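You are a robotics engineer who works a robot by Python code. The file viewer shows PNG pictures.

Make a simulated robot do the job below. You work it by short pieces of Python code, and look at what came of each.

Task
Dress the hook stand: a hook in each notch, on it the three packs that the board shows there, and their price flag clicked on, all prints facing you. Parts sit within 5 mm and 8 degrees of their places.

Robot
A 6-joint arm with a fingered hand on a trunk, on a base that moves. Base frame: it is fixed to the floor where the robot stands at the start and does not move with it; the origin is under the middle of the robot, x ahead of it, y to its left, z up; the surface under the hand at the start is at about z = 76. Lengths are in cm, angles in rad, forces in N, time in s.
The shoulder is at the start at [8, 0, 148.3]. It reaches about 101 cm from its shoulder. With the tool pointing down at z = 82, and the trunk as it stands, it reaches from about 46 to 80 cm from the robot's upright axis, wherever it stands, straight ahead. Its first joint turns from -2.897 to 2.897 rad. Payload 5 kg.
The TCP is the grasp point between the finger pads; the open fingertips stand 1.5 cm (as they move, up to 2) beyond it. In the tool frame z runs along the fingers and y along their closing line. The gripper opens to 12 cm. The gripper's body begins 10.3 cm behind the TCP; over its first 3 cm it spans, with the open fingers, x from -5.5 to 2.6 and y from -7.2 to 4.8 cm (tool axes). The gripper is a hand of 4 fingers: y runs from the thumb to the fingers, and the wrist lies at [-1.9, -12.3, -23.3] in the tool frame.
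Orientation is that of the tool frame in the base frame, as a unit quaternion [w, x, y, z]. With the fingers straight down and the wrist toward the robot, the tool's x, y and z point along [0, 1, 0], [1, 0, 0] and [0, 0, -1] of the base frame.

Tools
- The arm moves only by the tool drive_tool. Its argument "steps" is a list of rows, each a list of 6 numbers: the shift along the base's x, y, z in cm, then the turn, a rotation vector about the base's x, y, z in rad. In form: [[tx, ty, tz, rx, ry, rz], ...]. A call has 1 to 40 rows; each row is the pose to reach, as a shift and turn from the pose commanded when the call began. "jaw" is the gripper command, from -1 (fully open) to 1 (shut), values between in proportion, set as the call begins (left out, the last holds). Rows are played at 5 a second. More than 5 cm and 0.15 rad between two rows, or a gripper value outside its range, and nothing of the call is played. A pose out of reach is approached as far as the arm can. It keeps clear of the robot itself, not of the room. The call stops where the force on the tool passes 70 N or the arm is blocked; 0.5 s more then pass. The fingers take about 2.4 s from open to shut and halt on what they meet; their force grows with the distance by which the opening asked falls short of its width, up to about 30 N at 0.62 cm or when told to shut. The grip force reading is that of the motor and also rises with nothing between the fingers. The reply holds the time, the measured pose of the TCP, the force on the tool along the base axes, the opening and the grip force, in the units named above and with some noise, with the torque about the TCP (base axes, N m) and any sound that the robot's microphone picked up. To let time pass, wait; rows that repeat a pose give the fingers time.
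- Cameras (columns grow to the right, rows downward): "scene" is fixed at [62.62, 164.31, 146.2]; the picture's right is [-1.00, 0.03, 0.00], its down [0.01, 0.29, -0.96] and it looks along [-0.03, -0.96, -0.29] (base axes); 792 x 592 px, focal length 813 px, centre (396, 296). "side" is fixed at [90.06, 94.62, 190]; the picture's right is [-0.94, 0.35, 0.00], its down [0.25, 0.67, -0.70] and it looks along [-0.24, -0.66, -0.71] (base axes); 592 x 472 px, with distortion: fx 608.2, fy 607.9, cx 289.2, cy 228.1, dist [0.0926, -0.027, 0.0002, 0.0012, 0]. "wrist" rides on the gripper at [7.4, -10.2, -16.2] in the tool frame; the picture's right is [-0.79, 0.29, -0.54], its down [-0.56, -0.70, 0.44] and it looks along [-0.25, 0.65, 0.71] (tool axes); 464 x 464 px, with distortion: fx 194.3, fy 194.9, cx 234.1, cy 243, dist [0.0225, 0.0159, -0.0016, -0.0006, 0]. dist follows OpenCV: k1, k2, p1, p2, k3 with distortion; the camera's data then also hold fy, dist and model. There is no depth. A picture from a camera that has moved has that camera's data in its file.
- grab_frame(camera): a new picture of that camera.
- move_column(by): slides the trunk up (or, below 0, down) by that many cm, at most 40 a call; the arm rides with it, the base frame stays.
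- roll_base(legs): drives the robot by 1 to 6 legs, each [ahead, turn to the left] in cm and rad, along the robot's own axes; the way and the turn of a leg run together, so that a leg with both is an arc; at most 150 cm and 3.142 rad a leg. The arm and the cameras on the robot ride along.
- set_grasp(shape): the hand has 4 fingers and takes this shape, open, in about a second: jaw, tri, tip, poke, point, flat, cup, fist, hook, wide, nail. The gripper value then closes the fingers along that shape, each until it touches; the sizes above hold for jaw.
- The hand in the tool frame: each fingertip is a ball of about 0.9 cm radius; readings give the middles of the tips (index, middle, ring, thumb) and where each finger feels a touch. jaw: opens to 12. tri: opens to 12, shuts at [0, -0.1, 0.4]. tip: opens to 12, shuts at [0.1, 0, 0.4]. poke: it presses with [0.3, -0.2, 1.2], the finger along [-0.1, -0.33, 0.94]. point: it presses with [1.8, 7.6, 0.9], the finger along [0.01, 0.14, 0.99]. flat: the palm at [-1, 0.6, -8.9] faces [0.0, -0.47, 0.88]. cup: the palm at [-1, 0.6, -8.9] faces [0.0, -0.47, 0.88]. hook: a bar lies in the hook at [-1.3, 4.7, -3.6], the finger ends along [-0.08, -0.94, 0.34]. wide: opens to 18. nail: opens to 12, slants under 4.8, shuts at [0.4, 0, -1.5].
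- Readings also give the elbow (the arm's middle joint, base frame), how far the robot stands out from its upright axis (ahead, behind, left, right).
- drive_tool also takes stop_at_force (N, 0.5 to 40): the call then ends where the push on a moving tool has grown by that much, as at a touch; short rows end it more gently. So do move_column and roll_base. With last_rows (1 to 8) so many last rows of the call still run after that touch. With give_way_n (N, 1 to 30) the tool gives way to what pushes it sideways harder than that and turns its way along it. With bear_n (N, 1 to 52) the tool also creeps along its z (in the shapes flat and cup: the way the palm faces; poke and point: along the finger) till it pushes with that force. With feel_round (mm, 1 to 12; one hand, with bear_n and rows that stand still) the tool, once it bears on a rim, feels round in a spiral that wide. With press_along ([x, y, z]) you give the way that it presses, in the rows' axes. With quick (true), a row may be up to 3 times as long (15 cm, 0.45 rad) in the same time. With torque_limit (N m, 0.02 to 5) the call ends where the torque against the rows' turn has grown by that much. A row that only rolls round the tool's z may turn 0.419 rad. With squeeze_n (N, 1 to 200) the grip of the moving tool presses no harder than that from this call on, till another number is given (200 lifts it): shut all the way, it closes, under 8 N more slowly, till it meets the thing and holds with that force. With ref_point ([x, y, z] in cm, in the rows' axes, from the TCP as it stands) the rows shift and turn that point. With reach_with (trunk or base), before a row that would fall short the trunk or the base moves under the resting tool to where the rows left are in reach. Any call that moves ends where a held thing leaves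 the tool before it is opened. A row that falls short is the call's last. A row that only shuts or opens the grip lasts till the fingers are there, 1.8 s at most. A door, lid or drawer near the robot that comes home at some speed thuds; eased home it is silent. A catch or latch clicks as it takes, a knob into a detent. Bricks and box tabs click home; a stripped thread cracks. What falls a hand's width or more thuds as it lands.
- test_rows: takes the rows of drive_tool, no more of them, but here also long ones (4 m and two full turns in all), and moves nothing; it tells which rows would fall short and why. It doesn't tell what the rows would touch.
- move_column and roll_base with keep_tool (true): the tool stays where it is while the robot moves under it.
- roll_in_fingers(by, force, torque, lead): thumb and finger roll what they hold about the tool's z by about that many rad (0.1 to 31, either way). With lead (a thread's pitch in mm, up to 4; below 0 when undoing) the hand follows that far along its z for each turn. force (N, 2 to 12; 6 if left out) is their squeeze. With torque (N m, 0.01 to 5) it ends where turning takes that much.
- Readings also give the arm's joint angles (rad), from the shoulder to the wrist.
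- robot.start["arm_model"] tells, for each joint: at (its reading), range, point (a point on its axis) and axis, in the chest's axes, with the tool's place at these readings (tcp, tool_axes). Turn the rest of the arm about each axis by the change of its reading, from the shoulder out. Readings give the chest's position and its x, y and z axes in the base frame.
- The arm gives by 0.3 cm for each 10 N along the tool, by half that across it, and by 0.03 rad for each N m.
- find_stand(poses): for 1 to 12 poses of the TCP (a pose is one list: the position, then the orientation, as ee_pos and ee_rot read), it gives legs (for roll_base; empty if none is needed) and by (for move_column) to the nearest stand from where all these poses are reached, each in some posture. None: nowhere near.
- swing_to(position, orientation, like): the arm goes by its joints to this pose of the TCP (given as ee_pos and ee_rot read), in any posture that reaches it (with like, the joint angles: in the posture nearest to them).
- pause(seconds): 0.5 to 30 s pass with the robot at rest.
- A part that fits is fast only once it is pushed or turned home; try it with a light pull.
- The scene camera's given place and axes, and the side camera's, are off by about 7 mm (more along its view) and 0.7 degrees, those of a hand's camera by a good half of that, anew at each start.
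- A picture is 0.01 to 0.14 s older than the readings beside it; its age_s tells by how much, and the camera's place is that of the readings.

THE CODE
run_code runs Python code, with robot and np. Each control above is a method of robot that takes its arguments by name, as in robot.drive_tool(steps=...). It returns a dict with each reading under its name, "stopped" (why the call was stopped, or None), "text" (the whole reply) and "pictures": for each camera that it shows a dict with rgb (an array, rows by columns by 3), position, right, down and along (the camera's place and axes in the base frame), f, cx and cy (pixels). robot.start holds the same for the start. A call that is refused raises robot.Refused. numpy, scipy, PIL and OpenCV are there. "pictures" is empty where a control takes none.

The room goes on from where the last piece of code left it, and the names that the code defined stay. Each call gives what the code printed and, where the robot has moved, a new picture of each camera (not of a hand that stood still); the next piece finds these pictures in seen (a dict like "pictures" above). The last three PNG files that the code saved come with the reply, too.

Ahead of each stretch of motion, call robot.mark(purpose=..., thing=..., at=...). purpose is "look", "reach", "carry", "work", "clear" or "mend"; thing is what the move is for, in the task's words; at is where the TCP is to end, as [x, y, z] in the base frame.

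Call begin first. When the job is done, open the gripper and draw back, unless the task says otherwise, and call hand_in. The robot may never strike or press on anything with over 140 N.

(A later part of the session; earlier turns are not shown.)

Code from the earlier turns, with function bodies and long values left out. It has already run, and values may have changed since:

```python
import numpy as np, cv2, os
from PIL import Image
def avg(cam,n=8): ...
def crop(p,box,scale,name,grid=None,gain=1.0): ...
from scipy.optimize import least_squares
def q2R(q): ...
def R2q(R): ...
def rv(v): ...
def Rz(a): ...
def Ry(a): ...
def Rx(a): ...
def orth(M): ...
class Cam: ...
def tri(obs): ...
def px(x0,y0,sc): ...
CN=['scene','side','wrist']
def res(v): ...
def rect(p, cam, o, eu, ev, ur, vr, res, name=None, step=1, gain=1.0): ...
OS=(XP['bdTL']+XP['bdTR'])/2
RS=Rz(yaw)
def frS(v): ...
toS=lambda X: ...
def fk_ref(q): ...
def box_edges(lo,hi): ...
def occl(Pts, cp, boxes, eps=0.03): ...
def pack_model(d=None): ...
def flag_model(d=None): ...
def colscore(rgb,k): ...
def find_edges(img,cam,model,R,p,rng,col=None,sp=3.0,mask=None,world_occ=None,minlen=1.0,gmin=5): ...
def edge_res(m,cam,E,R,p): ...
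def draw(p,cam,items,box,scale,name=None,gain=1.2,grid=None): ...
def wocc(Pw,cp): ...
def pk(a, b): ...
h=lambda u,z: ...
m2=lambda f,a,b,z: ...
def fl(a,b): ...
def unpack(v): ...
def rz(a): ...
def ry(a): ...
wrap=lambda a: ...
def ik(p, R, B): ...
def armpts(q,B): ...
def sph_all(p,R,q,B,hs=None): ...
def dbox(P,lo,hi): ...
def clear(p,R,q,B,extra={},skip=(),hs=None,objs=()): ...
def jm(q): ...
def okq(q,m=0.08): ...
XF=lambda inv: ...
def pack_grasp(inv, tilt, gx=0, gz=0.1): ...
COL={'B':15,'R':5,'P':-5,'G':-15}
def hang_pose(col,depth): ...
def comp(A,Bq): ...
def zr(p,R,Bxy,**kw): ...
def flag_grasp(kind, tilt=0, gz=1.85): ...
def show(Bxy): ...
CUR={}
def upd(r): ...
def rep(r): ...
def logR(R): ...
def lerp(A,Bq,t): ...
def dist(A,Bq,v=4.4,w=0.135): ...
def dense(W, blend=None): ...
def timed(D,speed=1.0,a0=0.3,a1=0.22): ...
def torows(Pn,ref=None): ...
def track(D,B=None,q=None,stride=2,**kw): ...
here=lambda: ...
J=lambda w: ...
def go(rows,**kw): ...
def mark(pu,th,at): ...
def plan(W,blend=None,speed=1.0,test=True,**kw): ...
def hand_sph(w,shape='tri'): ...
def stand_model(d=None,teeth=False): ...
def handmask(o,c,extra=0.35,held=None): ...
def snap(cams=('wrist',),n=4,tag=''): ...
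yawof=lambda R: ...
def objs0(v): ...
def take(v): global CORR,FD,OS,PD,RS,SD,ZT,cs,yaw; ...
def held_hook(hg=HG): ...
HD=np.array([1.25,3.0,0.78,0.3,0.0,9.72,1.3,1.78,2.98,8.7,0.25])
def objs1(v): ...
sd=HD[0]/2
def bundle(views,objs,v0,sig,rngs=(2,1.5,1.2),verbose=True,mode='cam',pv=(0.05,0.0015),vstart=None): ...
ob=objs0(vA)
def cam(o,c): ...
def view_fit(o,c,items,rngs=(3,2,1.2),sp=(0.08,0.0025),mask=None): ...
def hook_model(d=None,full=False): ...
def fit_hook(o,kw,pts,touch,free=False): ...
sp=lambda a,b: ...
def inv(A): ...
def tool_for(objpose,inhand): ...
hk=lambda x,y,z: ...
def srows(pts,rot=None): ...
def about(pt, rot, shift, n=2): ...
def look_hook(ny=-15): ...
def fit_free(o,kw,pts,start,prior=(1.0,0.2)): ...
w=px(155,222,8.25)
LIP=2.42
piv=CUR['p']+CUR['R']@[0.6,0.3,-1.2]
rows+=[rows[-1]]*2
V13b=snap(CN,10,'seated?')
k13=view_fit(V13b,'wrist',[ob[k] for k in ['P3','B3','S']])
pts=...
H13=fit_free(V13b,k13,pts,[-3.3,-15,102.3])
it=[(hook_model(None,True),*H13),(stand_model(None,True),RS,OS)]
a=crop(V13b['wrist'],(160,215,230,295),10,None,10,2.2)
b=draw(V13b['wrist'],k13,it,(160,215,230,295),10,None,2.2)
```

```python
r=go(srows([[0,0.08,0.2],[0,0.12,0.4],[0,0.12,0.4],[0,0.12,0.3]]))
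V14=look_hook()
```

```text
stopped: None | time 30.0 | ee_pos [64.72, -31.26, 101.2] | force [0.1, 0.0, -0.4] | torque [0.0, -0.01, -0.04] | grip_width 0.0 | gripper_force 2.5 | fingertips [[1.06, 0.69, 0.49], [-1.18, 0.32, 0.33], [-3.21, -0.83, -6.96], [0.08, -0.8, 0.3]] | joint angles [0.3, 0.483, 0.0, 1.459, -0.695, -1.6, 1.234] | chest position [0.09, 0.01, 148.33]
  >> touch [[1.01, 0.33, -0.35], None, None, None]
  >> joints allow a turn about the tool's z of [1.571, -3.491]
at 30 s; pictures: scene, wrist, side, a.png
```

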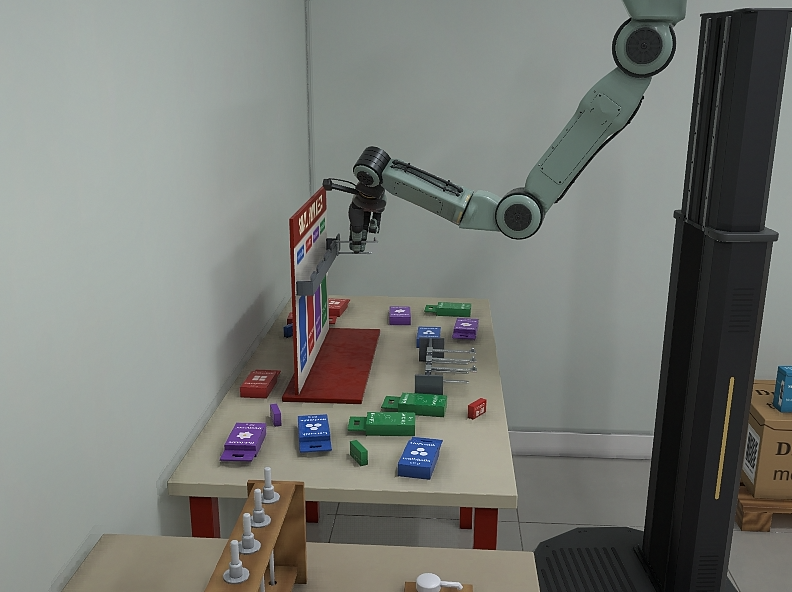

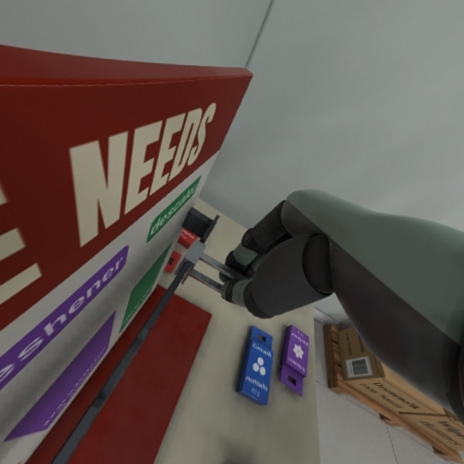

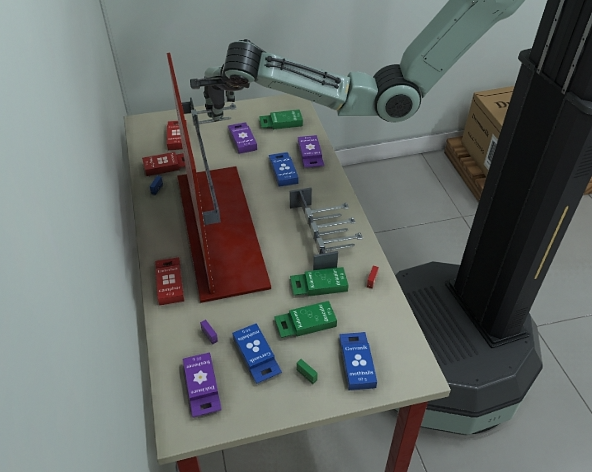

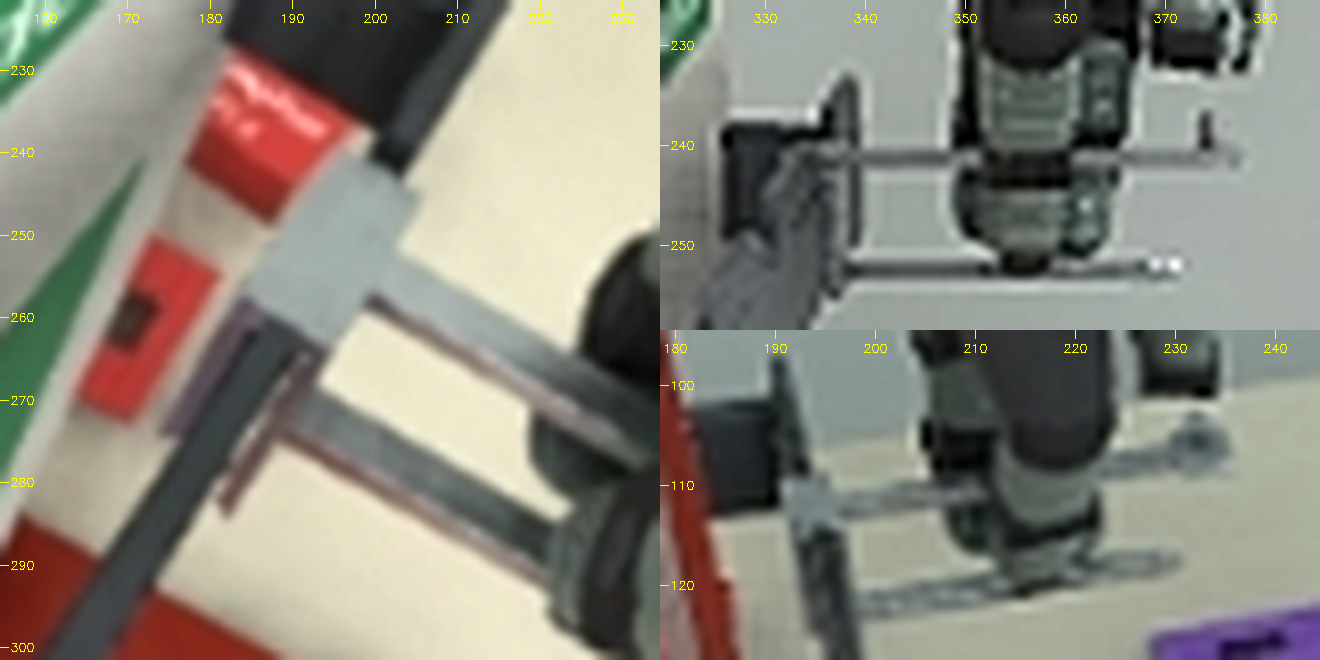

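```python
mark('clear','hook',CUR['p']+[0,0,4])
r=go([[0]*6],jaw=J(3.2),squeeze_n=200)
r=go(srows([[0,0,0.6],[-0.1,0,1.8],[-0.4,0,3.2],[-0.8,0,4.2],[-1,0,4.6]]))
V15=snap(CN,8,'hook4 free'); k15=view_fit(V15,'wrist',[ob[k] for k in ['P3','B3','S']])
Hn=(RS@ry(-0.03),frS([-3.22,-15,102.2])); it=[(hook_model(None,True),*Hn),(stand_model(None,True),RS,OS)]
u=k15.proj(frS([-5,-15,102])).astype(int); bx=(u[0]-35,u[1]-30,u[0]+45,u[1]+40)
a=crop(V15['wrist'],bx,9,None,10,2.0); b=draw(V15['wrist'],k15,it,bx,9,None,2.0)
c=crop(V15['scene'],(320,228,400,262),9,None,10,1.3); d=draw(V15['scene'],cam(V15,'scene'),it,(320,228,400,262),9,None,1.3)
Image.fromarray(np.vstack([np.hstack([a,b]),np.hstack([c,d])])).save('a.png')
```

```text
stopped: None | time 31.5 | ee_pos [64.72, -31.24, 101.24] | force [-0.3, 0.1, 0.6] | torque [-0.02, -0.01, -0.01] | grip_width 3.02 | gripper_force 0.1 | fingertips [[1.08, 2.47, 0.56], [-1.27, 2.51, 0.49], [-3.3, -0.92, -6.66], [0.08, -2.69, 0.43]] | joint angles [0.3, 0.482, 0.0, 1.459, -0.695, -1.6, 1.232] | chest position [0.08, 0.02, 148.33]
  >> mean force [0.0, 0.1, -0.22]
  >> joints allow a turn about the tool's z of [1.571, -3.491]
stopped: None | time 33.0 | ee_pos [63.77, -31.17, 105.97] | force [-0.1, -0.2, 0.0] | torque [-0.02, -0.03, 0.0] | grip_width 3.02 | gripper_force 0.1 | fingertips [[1.08, 2.47, 0.56], [-1.27, 2.51, 0.49], [-3.33, -0.84, -6.51], [0.08, -2.69, 0.43]] | joint angles [0.304, 0.497, 0.0, 1.578, -0.7, -1.7, 1.145] | chest position [0.09, 0.02, 148.33]
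  >> joints allow a turn about the tool's z of [0.698, -3.142]
view [-0.016  0.059 -0.014  0.001 -0.001  0.001] med 0.13 320
at 33 s; pictures: scene, wrist, side, a.png
```

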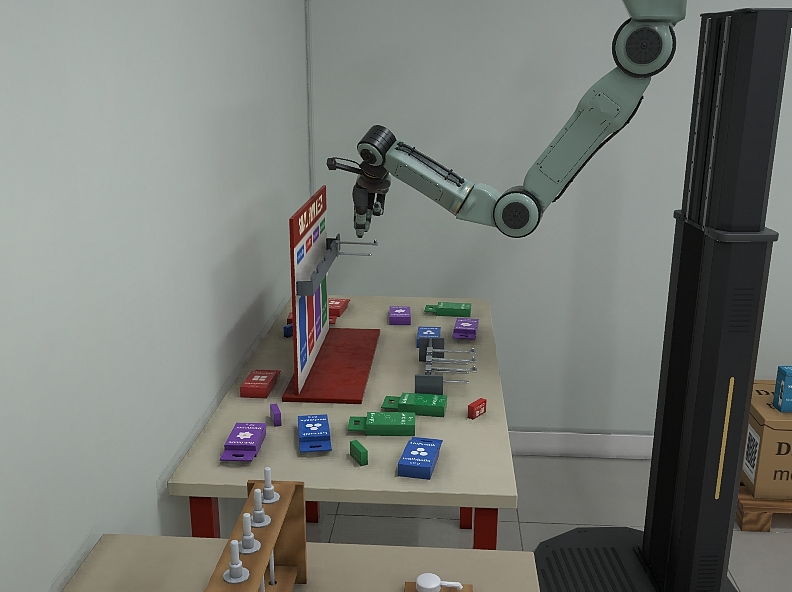

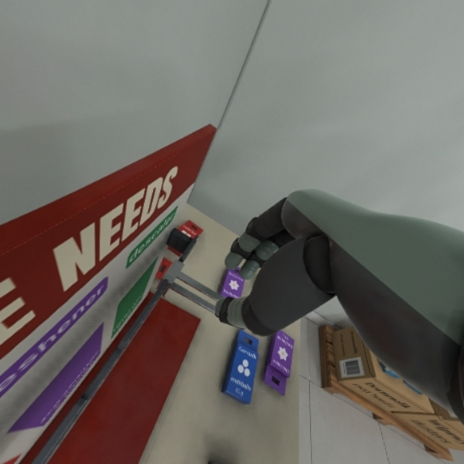

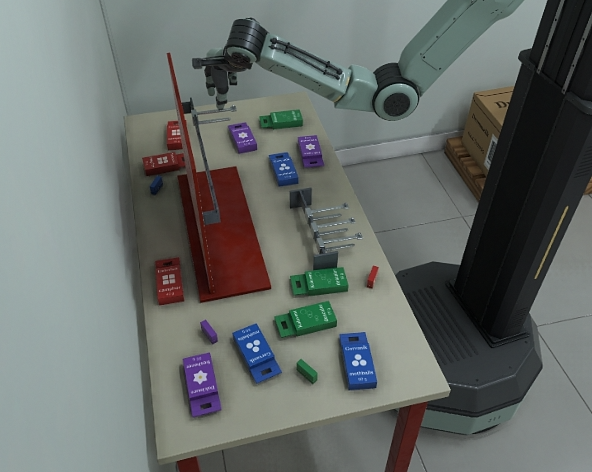

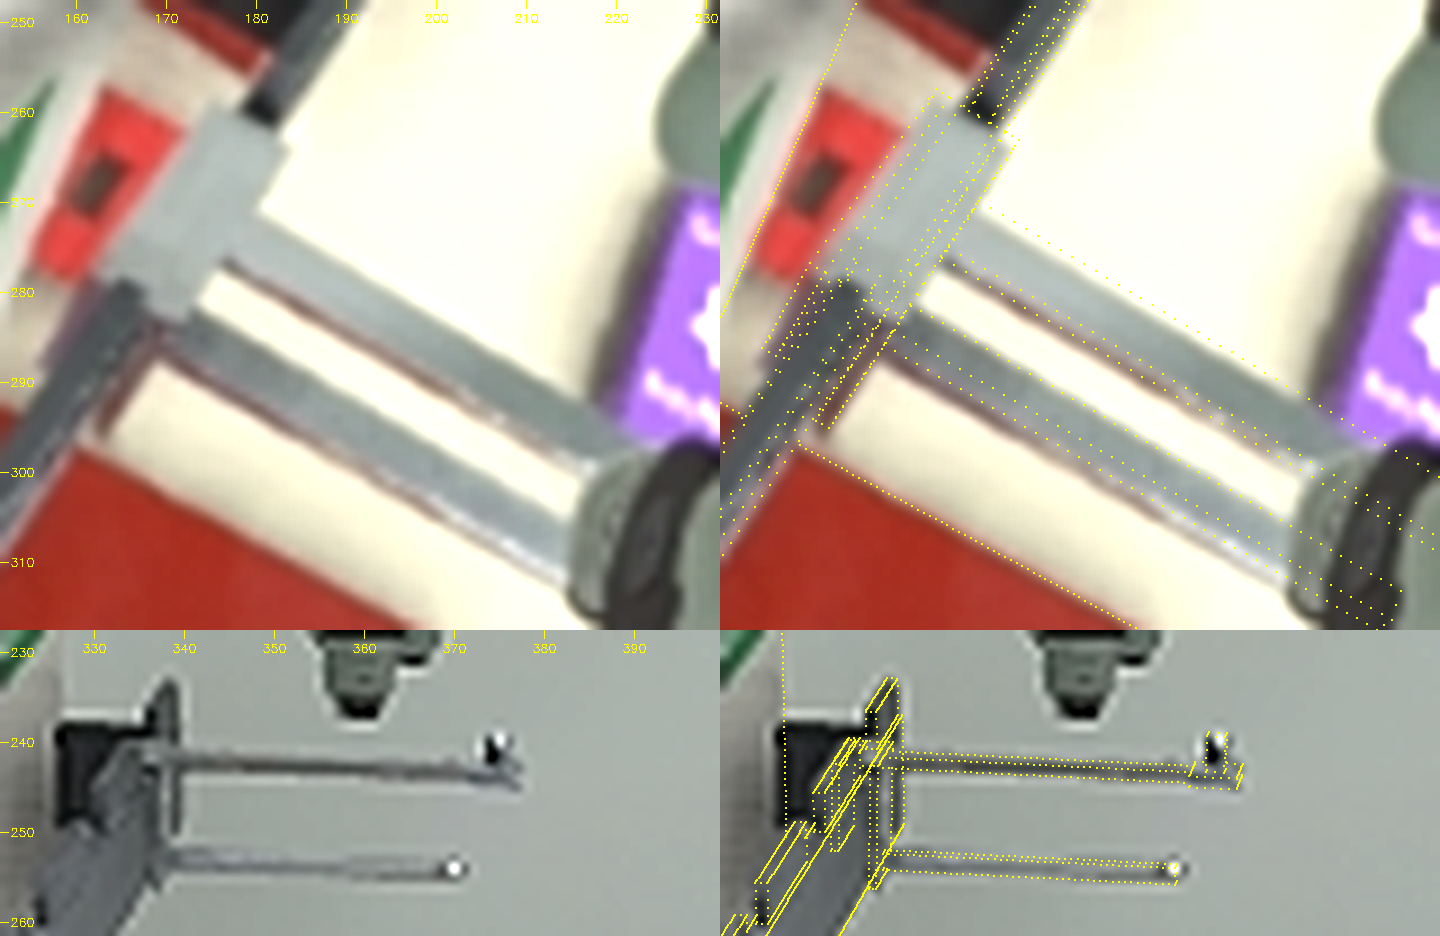

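```python
HG=3.6; HKY=[16.76,11.28,5.79]
Rt=lambda t:RS@ry(-t)@np.diag([1.,-1,-1])
def hook_env(cols): return {'hook'+c:([-13.7,COL[c]-0.9,98.8],[-3,COL[c]+0.9,103.1]) for c in cols}
def reach_hook(i,done):
    g=frS([-27.29-HG,HKY[i]-0.11,82.44]); p=toS(CUR['p'])
    W=[(Rt(0.25),frS([-19,(p[1]*2+HKY[i])/3,max(p[2],106)])),(Rt(0.2),frS([-31,HKY[i]-0.11,95])),(Rt(0.05),g+[0,0,5]),(Rt(0.05),g)]
    rows=plan(W,blend=[0.5,0.5,0.4],hs=hand_sph(3.2),extra=hook_env(done)); return rows,g
rows,g=reach_hook(2,'G')
assert not CUR['short'] and CUR['plan']['clear'][0]>0.3
mark('reach','hook',g)
r=go(rows); print(toS(CUR['p']),toS(g))
```

```text
14 rows {'ok': True, 'joint': (0.14, 4, 0.69), 'clear': (1.28, 'rack', 0.98), 'sing': 1.7, 'jump': 0.06, 'q': array([-0.12, -0.08,  1.71, -0.65, -1.71,  1.74]), 'score': 0.9333333333333335}
stopped: None | time 36.1 | ee_pos [44.42, -8.26, 82.25] | force [0.0, 0.4, 0.4] | torque [0.04, 0.02, 0.0] | grip_width 3.02 | gripper_force 0.1 | fingertips [[1.08, 2.47, 0.56], [-1.27, 2.51, 0.49], [-3.33, -0.84, -6.51], [0.08, -2.69, 0.43]] | joint angles [-0.122, -0.079, 0.0, 1.705, -0.648, -1.71, 1.751] | chest position [0.06, 0.03, 148.33]
  >> joints allow a turn about the tool's z of [0.524, -0.698]
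[-31.035   5.772  82.25 ] [-30.89   5.68  82.44]
at 36 s; pictures: scene, wrist, side
```

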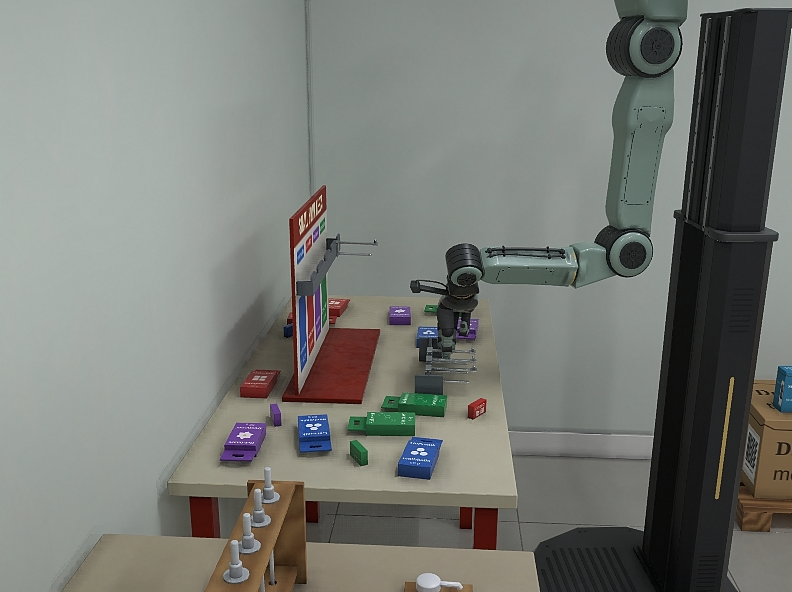

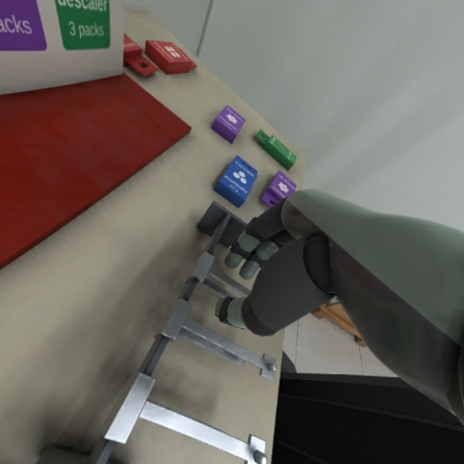

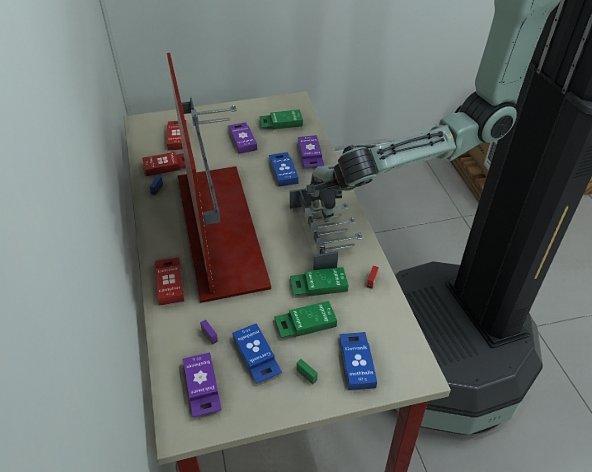

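```python
r=go(srows([[0.1,-0.07,0.16]]*1)+srows([[0.1,-0.07,0.16]])*6,jaw=1); print(toS(CUR['p']))
assert r.get('touch') and sum(t is not None for t in r['touch'])==3
mark('carry','hook',frS([-3.22-HG,-5.1,102.5]))
r=upd(robot.move_column(by=7.2)); rep(r); print(toS(CUR['p']))
```

```text
stopped: None | time 38.0 | ee_pos [44.49, -8.46, 82.35] | force [-2.2, -0.3, 0.2] | torque [-0.03, 0.03, -0.1] | grip_width 0.02 | gripper_force 29.9 | fingertips [[1.41, 0.83, 0.38], [-0.77, 0.93, 0.4], [-3.28, -0.74, -7.15], [0.13, -1.23, 0.29]] | joint angles [-0.119, -0.077, 0.0, 1.71, -0.648, -1.712, 1.745] | chest position [0.04, 0.01, 148.33]
  >> mean force [-0.05, -0.15, 0.17]
  >> touch [[1.43, 0.19, 0.35], [-0.76, 0.26, 0.41], None, [0.12, -0.61, 0.31]]
  >> joints allow a turn about the tool's z of [0.524, -0.698]
[-30.944   5.581  82.35 ]
stopped: None | time 39.4 | ee_pos [44.64, -8.46, 89.68] | force [0.1, 0.4, 0.2] | torque [0.0, 0.01, -0.01] | grip_width 0.14 | gripper_force 30.1 | fingertips [[0.92, 0.87, 0.46], [-0.99, 0.73, 0.36], [-3.26, -0.43, -7.81], [0.27, -1.23, 0.26]] | joint angles [-0.119, -0.075, 0.0, 1.703, -0.648, -1.707, 1.747] | chest position [-0.0, 0.09, 155.64]
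  >> touch [[0.83, 0.37, 0.49], [-0.9, 0.03, 0.49], None, [0.18, -0.48, 0.4]]
[-30.795   5.596  89.68 ]
at 39 s; pictures: scene, wrist, side
```

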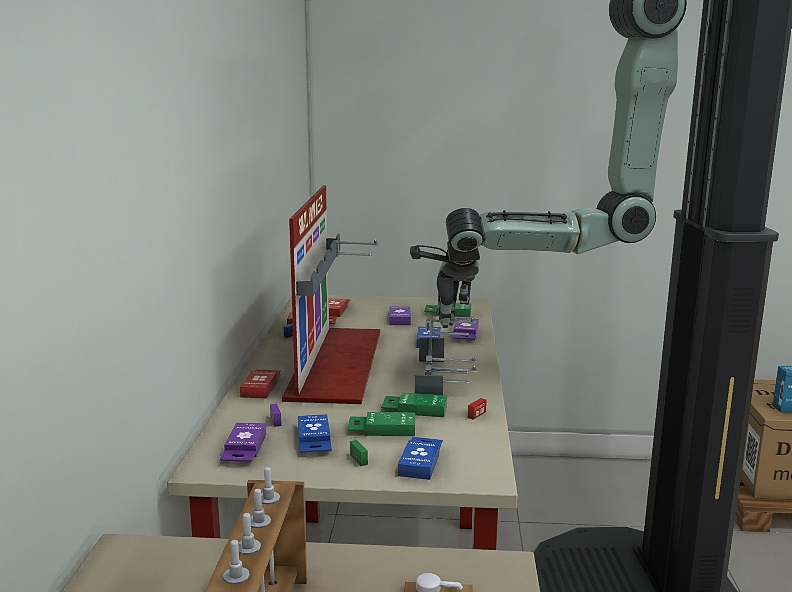

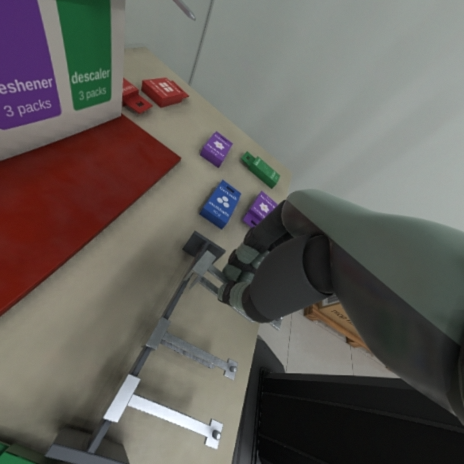

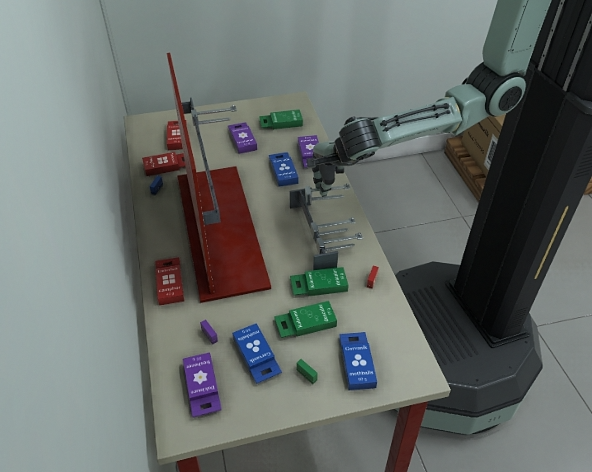

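```python
Hg=(rv([0.05,-0.04,0.125])@np.diag([1.,-1,-1]),np.array([HG,0.3,0.4]))
def carry_hook(c,done):
    pre=tool_for((RS,frS([-5.0,COL[c],106.0])),Hg); p=toS(CUR['p'])
    W=[(Rt(0.3),frS([p[0]+4,(p[1]*2+COL[c])/3,p[2]+7])),(lerp((Rt(0.3),p),pre,0.3)[0],frS([-17,COL[c]-0.3,105.5])),pre]
    return plan(W,speed=0.85,hs=held_hook(HG),extra=hook_env(done))
rows=carry_hook('P','G')
assert not CUR['short'] and CUR['plan']['clear'][0]>0.3
r=go(rows); print(toS(CUR['p']))
def look_held():
    o=snap(CN,8,'held hook'); c=CUR['p']; us=cam(o,'scene').proj(c).astype(int); ud=cam(o,'side').proj(c).astype(int); o['o_s']=(us[0]-30,us[1]-12); o['o_d']=(ud[0]-30,ud[1]-12)
    a=crop(o['wrist'],(172,235,242,305),10,None,10,1.7); b=crop(o['scene'],(us[0]-30,us[1]-12,us[0]+40,us[1]+23),10,None,10,1.3);c=crop(o['side'],(ud[0]-30,ud[1]-12,ud[0]+40,ud[1]+23),10,None,10,1.3); Image.fromarray(np.hstack([a,np.vstack([b,c])])).save('a.png'); return o
V=look_held(); print(V['o_s'],V['o_d'])
```

```text
12 rows {'ok': True, 'joint': (0.302, 4, 0.91), 'clear': (0.59, 'bar', 0.98), 'sing': 1.61, 'jump': 0.08, 'q': array([ 0.15,  0.47,  1.45, -0.69, -1.7 ,  1.25]), 'score': 0.59}
stopped: None | time 42.2 | ee_pos [65.45, -21.42, 106.23] | force [-0.7, 1.0, -1.5] | torque [0.0, -0.01, -0.01] | grip_width 0.13 | gripper_force 30.1 | fingertips [[0.92, 0.87, 0.46], [-1.04, 0.76, 0.43], [-3.26, -0.43, -7.81], [0.05, -1.27, 0.3]] | joint angles [0.141, 0.463, 0.0, 1.452, -0.693, -1.703, 1.251] | chest position [-0.01, 0.08, 155.64]
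  >> touch [[1.02, 0.22, 0.31], [-0.91, 0.25, 0.35], None, [0.07, -0.52, 0.48]]
  >> joints allow a turn about the tool's z of [0.698, -3.491]
[ -8.746  -5.12  106.23 ]
(322, 221) (191, 106)
at 42 s; pictures: scene, wrist, side, a.png
```

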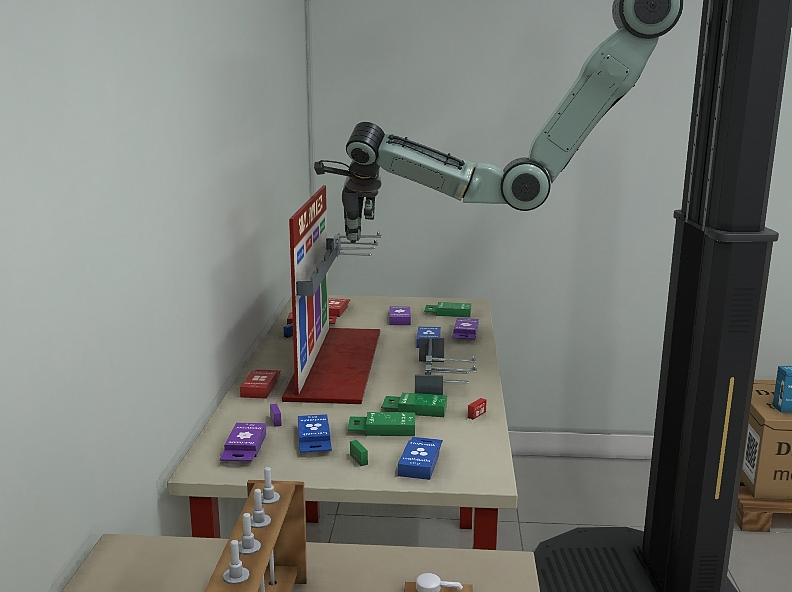

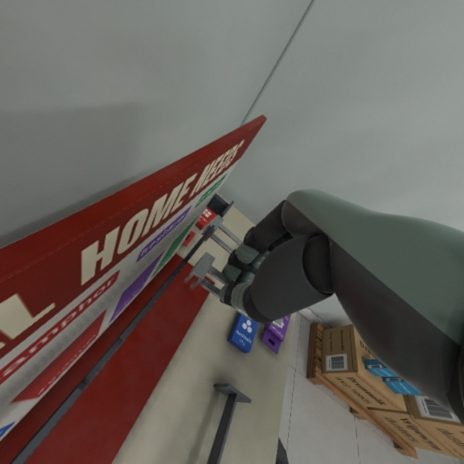

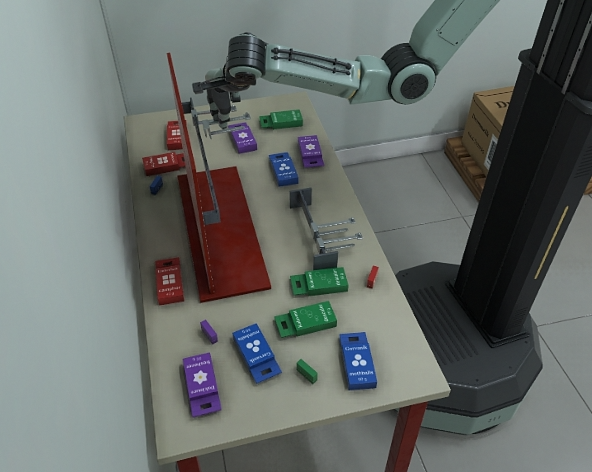

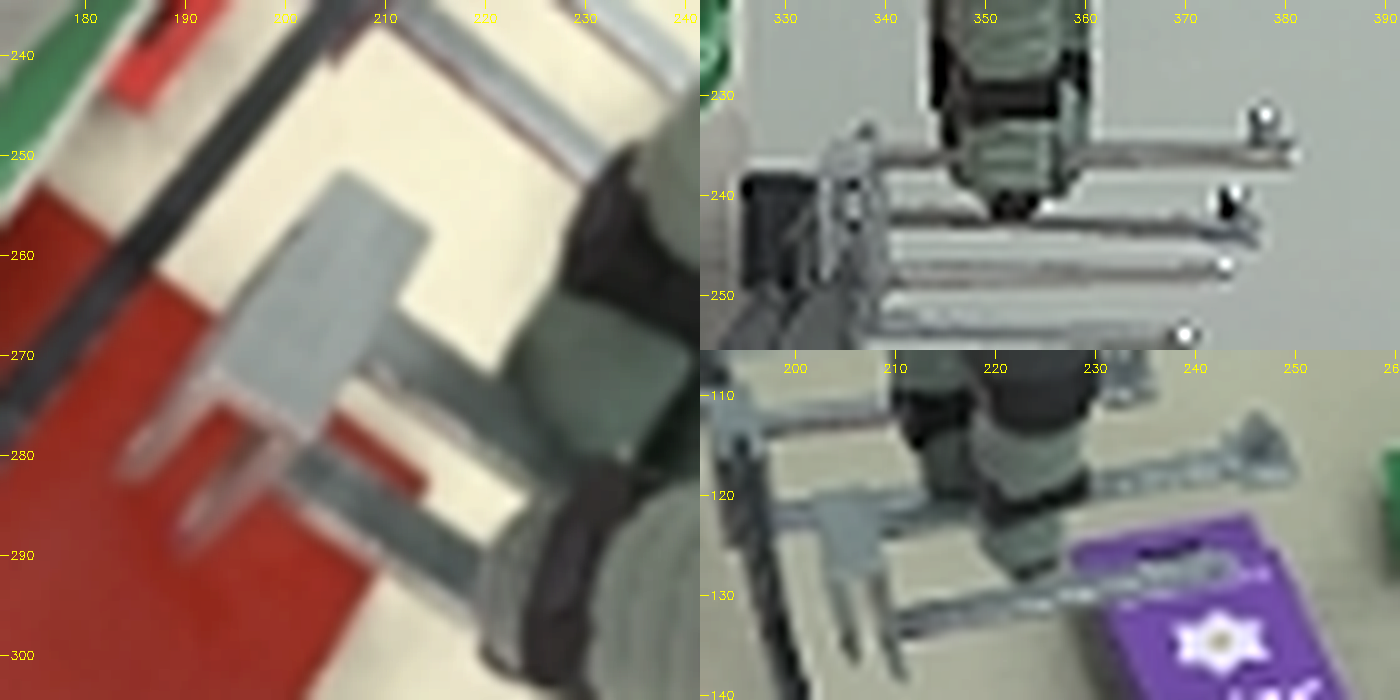

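```python
def hook_model(d=None,full=False):
    sd,sw,aw,at,ad,sx,pl,pw,pz,pt,pr=HD if d is None else d; t=0.25
    top=([-sd/2,-sw/2,-t],[sd/2,sw/2,0]); fr=([-sd/2,-sw/2,-pz-0.45],[-sd/2+t,sw/2,0]); lip=([sd/2-t,-sw/2,-LIP],[sd/2,sw/2,0])
    arm=([-sx+pl/2,-aw/2,-ad-at],[-sd/2,aw/2,-ad]); plt=([-sx-pl/2,-pw/2,-ad-at],[-sx+pl/2,pw/2,-ad]); prg=([-pt,-.39,-pz-0.15],[-sd/2,.39,-pz+0.15]); stud=([-sx-.25,-.25,-ad],[-sx+.25,.25,1.0-ad])
    E=[e for e in box_edges(*top) if e[0][2]==0 and e[1][2]==0]+[e for e in box_edges(*arm) if abs(e[0][0]-e[1][0])>1]+[e for e in box_edges(*plt) if abs(e[0][2]-e[1][2])<1e-9]
    if full: E+=box_edges(*fr)+box_edges(*lip)+box_edges(*prg)+box_edges(*stud)
    return np.array(E),[top,fr,lip,arm,plt,prg,stud]
def fit_free(o,kw,pts,start,prior=(1.0,0.2)):
    cm={c:cam(o,c) for c in CN if c in o}; cm['wrist']=kw
    pose=lambda x:(RS@rv(x[3:6]),frS(np.array(start)+x[:3]))
    def f(x):
        R,p=pose(x); r=[]
        for c,X,u in pts:
            X=np.array(X,float); q=cm[c].proj(p+X@R.T)+(0 if c=='wrist' else 0)
            if X.ndim==1: r+=list((q-np.array(u))/0.5)
            else: d=(q[1]-q[0])/np.linalg.norm(q[1]-q[0]); r.append(((np.array(u)-q[0])@[-d[1],d[0]])/0.3)
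        return np.r_[r,x[:3]/prior[0],x[3:]/prior[1]]
    s=least_squares(f,np.zeros(6),loss='soft_l1'); print('res',f(s.x)[:-6].round(1)); print('pose',np.array(start)+s.x[:3],s.x[3:],'sd',np.sqrt(np.diag(np.linalg.inv(s.jac.T@s.jac)))); return pose(s.x)
PRONG=[[-1,0,-2.98],[-8.5,0,-2.98]]; ARM=[[-1,0,-.15],[-9.7,0,-.15]]
def fit_held(o,wp,sp_,dp,start):
    w=px(172,235,10); s=lambda X,Y:px(*o['o_s'],10)(X-700,Y); d=lambda X,Y:px(*o['o_d'],10)(X-700,Y-350)
    k=view_fit(o,'wrist',[ob[k] for k in ['P3','B3','S']])
    P_=[[sd,-1.5,0],[-sd,-1.5,0],[sd,1.5,0],[-sd,1.5,0],[sd-.12,1.5,-LIP],[-sd+.12,1.5,-3.43]]
    pts=[('wrist',X,w(*u)) for X,u in zip(P_,wp) if u]+[('scene',X,s(*u)) for X,u in zip([[-8.5,0,-2.98],PRONG,ARM,[-9.72,0,-.15]],sp_) if u]+[('side',X,d(*u)) for X,u in zip([PRONG,PRONG,ARM,[-9.72,0,-.1]],dp) if u]
    H=fit_free(o,k,pts,start); it=[(hook_model(None,True),*H),(stand_model(None,True),RS,OS)]
    a=draw(o['wrist'],k,it,(172,235,242,305),8,None,1.7); b=draw(o['scene'],cam(o,'scene'),it,(*o['o_s'],o['o_s'][0]+70,o['o_s'][1]+35),8,None,1.3); c=draw(o['side'],cam(o,'side'),it,(*o['o_d'],o['o_d'][0]+70,o['o_d'][1]+35),8,None,1.3)
    Image.fromarray(np.hstack([a,np.vstack([b,c])])).save('a.png'); Hh=comp(inv(o['pose']),H); print('in hand',Hh[1],logR(Hh[0]@np.diag([1.,-1,-1]))); return H,Hh
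H,Hh=fit_held(V,[(343,168),(433,232),(210,362),(305,428),(125,478),(180,555)],[(1226,265),(890,277),(890,161),(1262,155)],[(1215,569),(905,625),None,(1262,458)],[-5,-5,106])
```

```text
view [ 0.004  0.073  0.064  0.    -0.001  0.   ] med 0.16 276
res [-0.1 -0.7  0.6  0.2 -1.4 -0.2  0.6  1.5  1.3 -2.  -0.5  0.5 -1.5  1.  -0.5  0.4  0.7 -1.1  0.  -1.  -0.4 -0.3]
pose [ -4.964  -4.867 105.744] [0.01  0.044 0.011] sd [0.028 0.061 0.068 0.022 0.014 0.017]
in hand [3.762 0.194 0.639] [ 0.067 -0.084  0.114]
at 42 s; pictures: a.png
```

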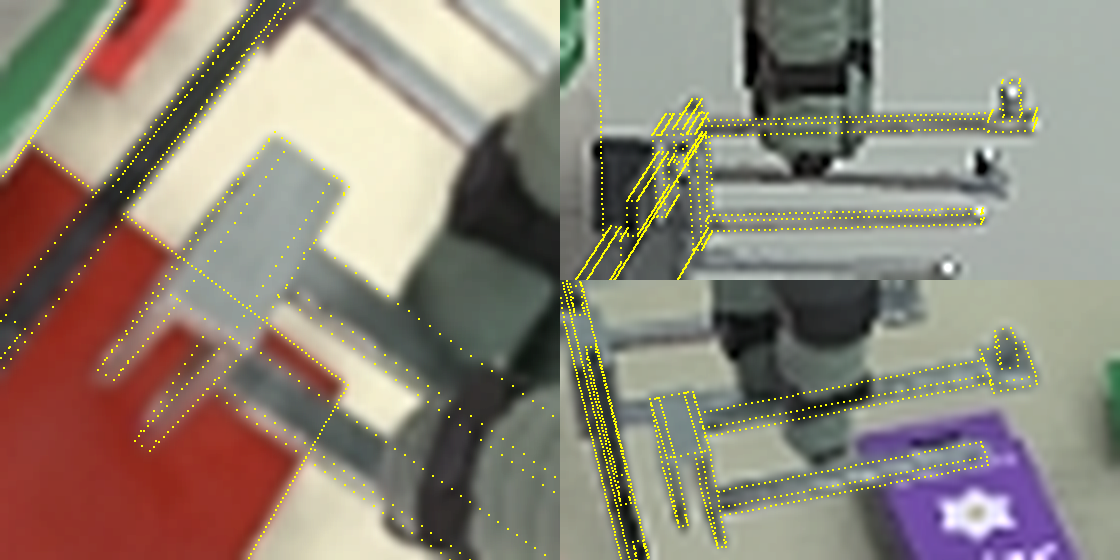

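```python
def hkw(): H=comp(here(),Hh); print('hook',toS(H[1]),logR(RS.T@H[0])); return toS(H[1])
def over_notch(c):
    ny=COL[c]; hk=lambda x,z:tool_for((RS,frS([x,ny,z])),Hh)
    rows=plan([hk(-3.4,106.1),hk(-3.33,104.7)],blend=[0.3],speed=0.25,hs=hand_sph(1))
    assert not CUR['short']
    r=go(rows+[rows[-1]]*2); hkw(); return r
r=over_notch('P')
V=look_hook(-5)
```

```text
4 rows {'ok': True, 'joint': (0.309, 4, 0.0), 'clear': (1.9, 'bar', 0.91), 'sing': 1.63, 'jump': 0.03, 'q': array([ 0.14,  0.47,  1.38, -0.7 , -1.63,  1.32]), 'score': 1.9}
stopped: None | time 43.5 | ee_pos [67.04, -21.61, 105.12] | force [0.4, 0.3, 1.2] | torque [0.03, -0.05, -0.02] | grip_width 0.06 | gripper_force 29.8 | fingertips [[1.16, 0.76, 0.55], [-1.04, 1.07, 0.53], [-3.26, -0.43, -7.81], [-0.35, -1.05, 0.17]] | joint angles [0.141, 0.471, 0.0, 1.395, -0.691, -1.634, 1.319] | chest position [0.01, 0.1, 155.64]
  >> mean force [0.2, -0.36, 0.69]
  >> touch [[1.14, 0.28, 0.37], [-1.06, 0.51, 0.53], None, [-0.35, -0.35, 0.27]]
  >> joints allow a turn about the tool's z of [1.222, -3.491]
hook [ -3.341  -4.925 104.819] [ 0.006 -0.005  0.002]
at 44 s; pictures: scene, wrist, side, a.png
```

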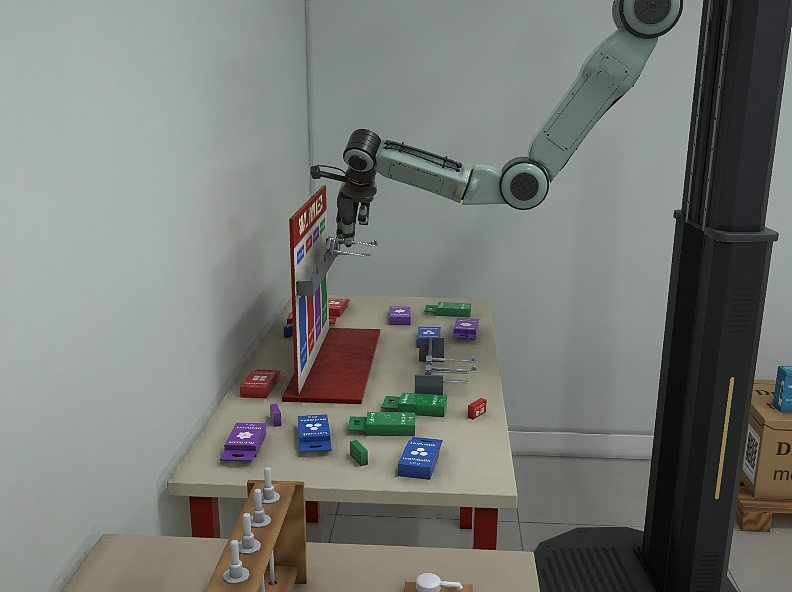

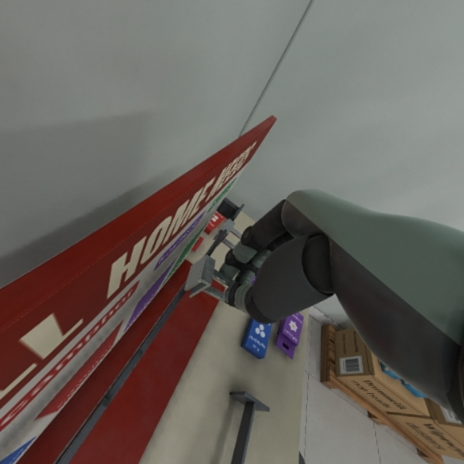

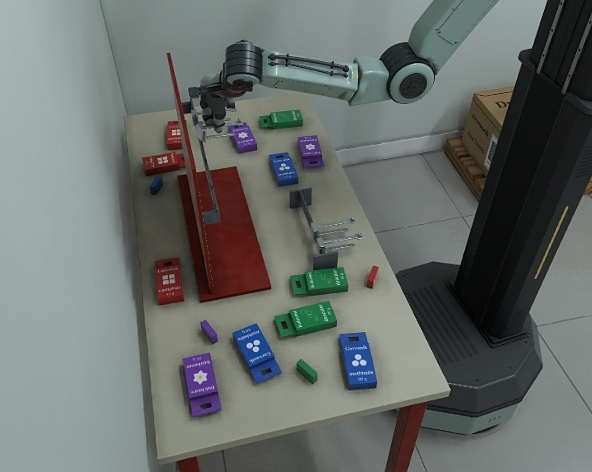

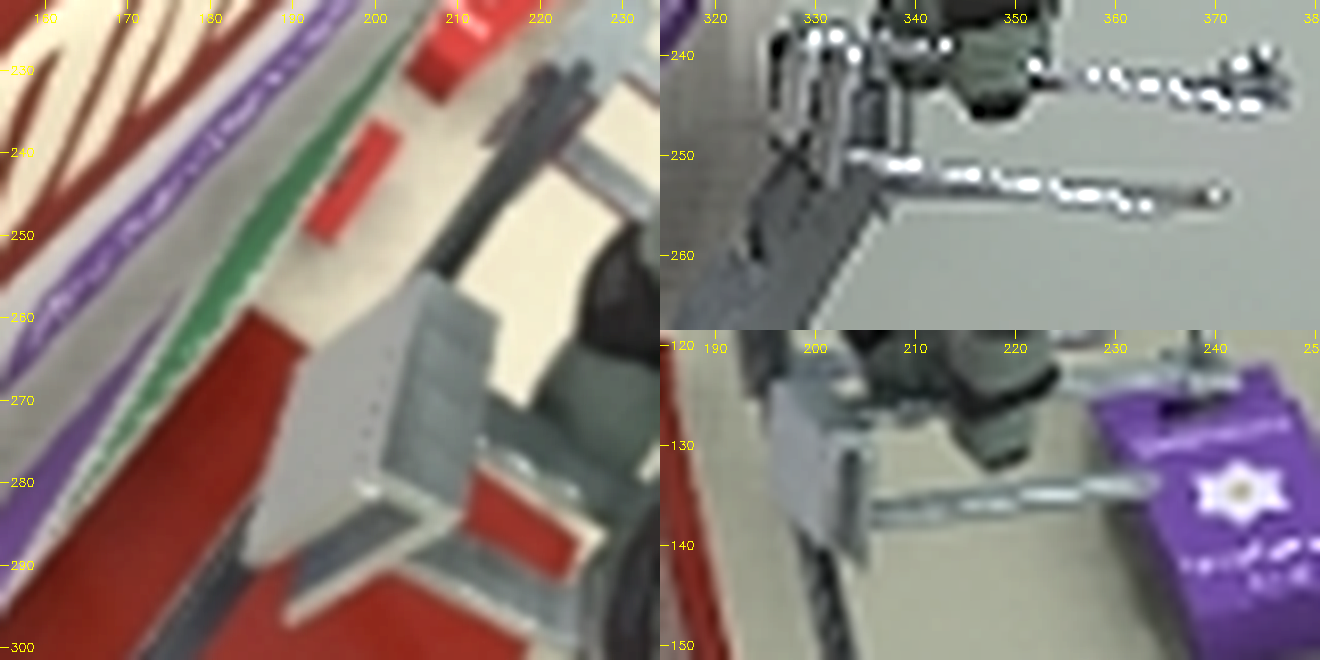

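```python
mark('mend','hook',CUR['p']+RS@[-1.0,0,1.5])
r=go(srows([[0,0,0.5],[0,0,1.2],[-0.4,0,1.6],[-1.0,0,1.6],[-1.0,0,1.6],[-1.0,0,1.6]]),squeeze_n=10,jaw=1); print(toS(CUR['p']))
V=look_held()
```

```text
stopped: None | time 45.1 | ee_pos [66.09, -21.56, 106.74] | force [0.2, -0.9, -0.5] | torque [0.04, 0.05, -0.01] | grip_width 0.26 | gripper_force 9.9 | fingertips [[1.19, 1.05, 0.43], [-1.2, 0.93, 0.57], [-3.26, -0.43, -7.81], [0.01, -1.3, 0.35]] | joint angles [0.143, 0.456, 0.0, 1.468, -0.695, -1.677, 1.278] | chest position [-0.02, 0.08, 155.64]
  >> mean force [-0.27, 0.05, -1.26]
  >> touch [[1.12, 0.41, 0.52], [-1.11, 0.22, 0.39], None, [-0.02, -0.54, 0.39]]
  >> joints allow a turn about the tool's z of [0.873, -3.665]
[ -8.095  -5.193 106.74 ]
at 45 s; pictures: scene, wrist, side, a.png
```

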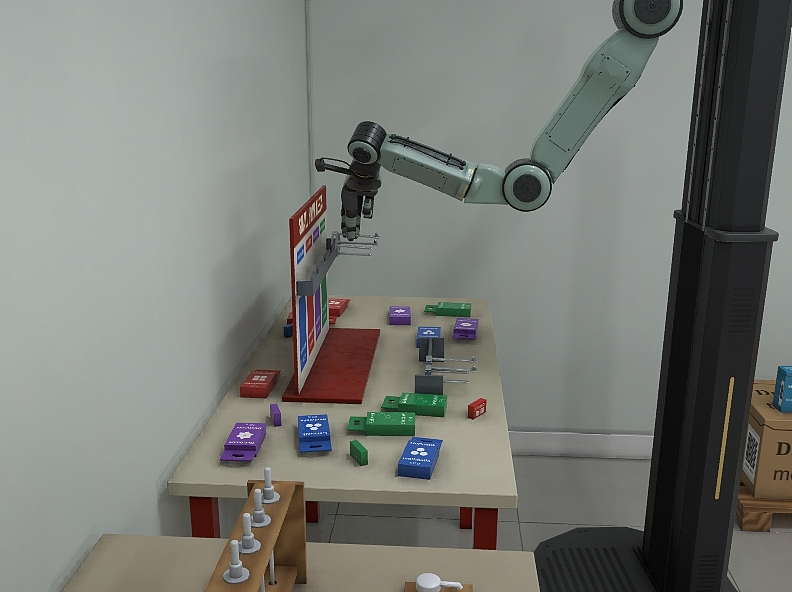

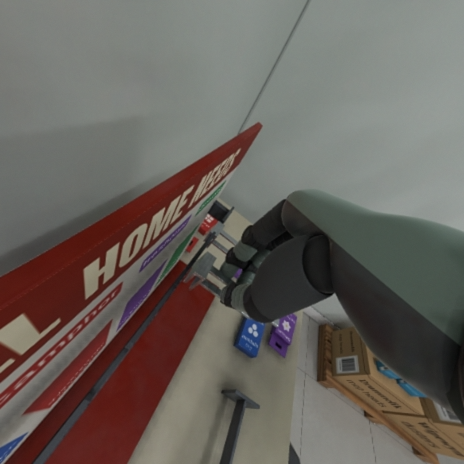

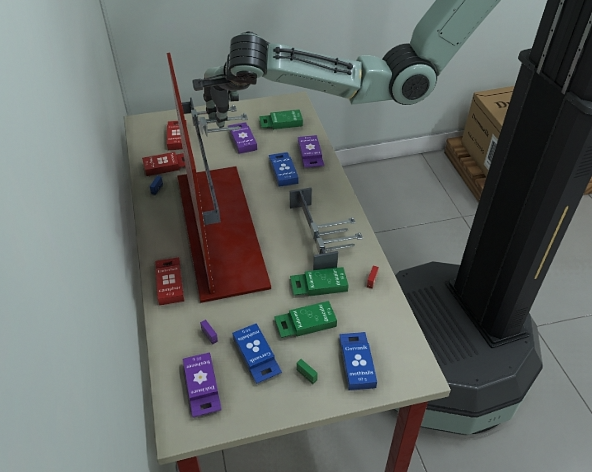

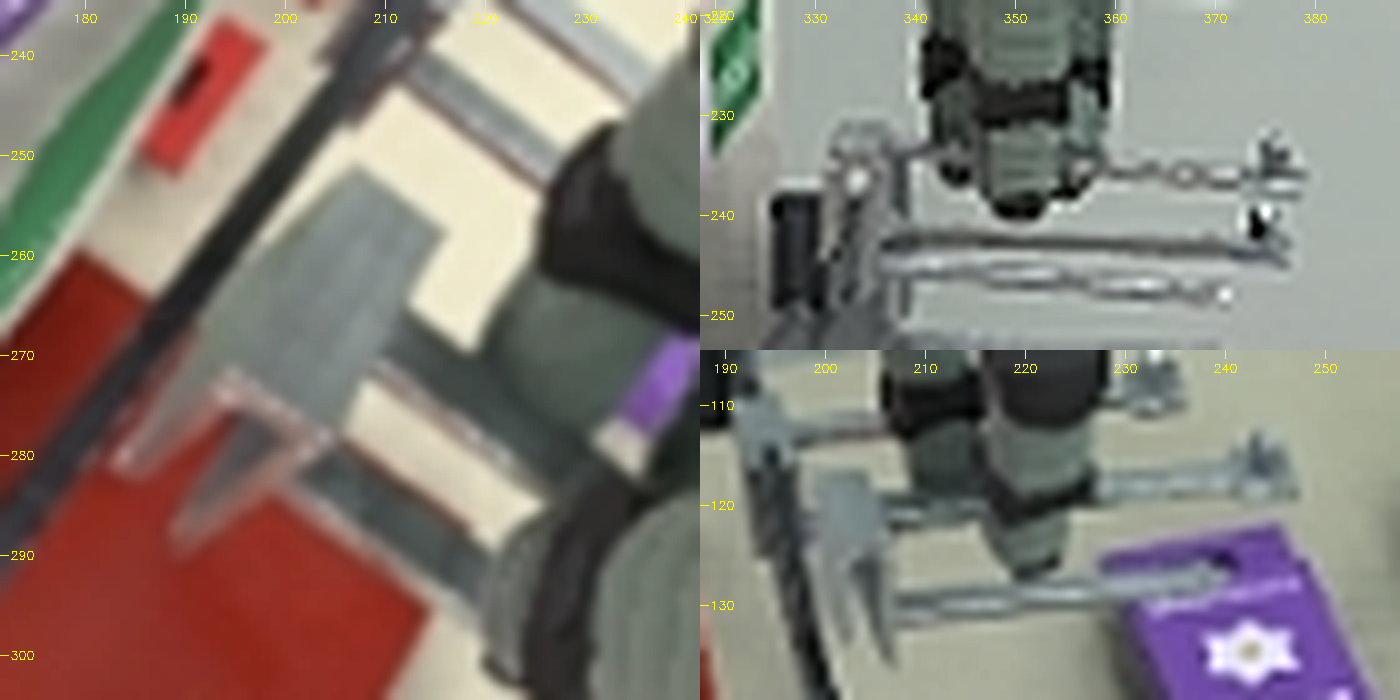

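```python
H,Hh=fit_held(V,[(358,166),(446,231),(228,368),(325,432),(123,473),(178,551)],[(1224,294),(895,263),(900,152),(1275,180)],[(1205,577),(897,608),None,(1262,480)],[-4.5,-5,106.5])
```

```text
view [-0.055  0.028  0.037 -0.001 -0.001  0.001] med 0.17 286
res [-0.6 -0.9  0.3  0.1 -0.8  0.   0.7  2.2  2.8 -1.6 -0.1  0.  -2.  -0.3 -1.2  1.2 -0.1 -0.2 -0.9 -1.9  0.8 -1.8]
pose [ -4.487  -4.986 106.56 ] [-0.001 -0.073  0.041] sd [0.027 0.079 0.101 0.02  0.013 0.017]
in hand [3.58  0.185 0.494] [ 0.057 -0.013  0.076]
at 45 s; pictures: a.png
```

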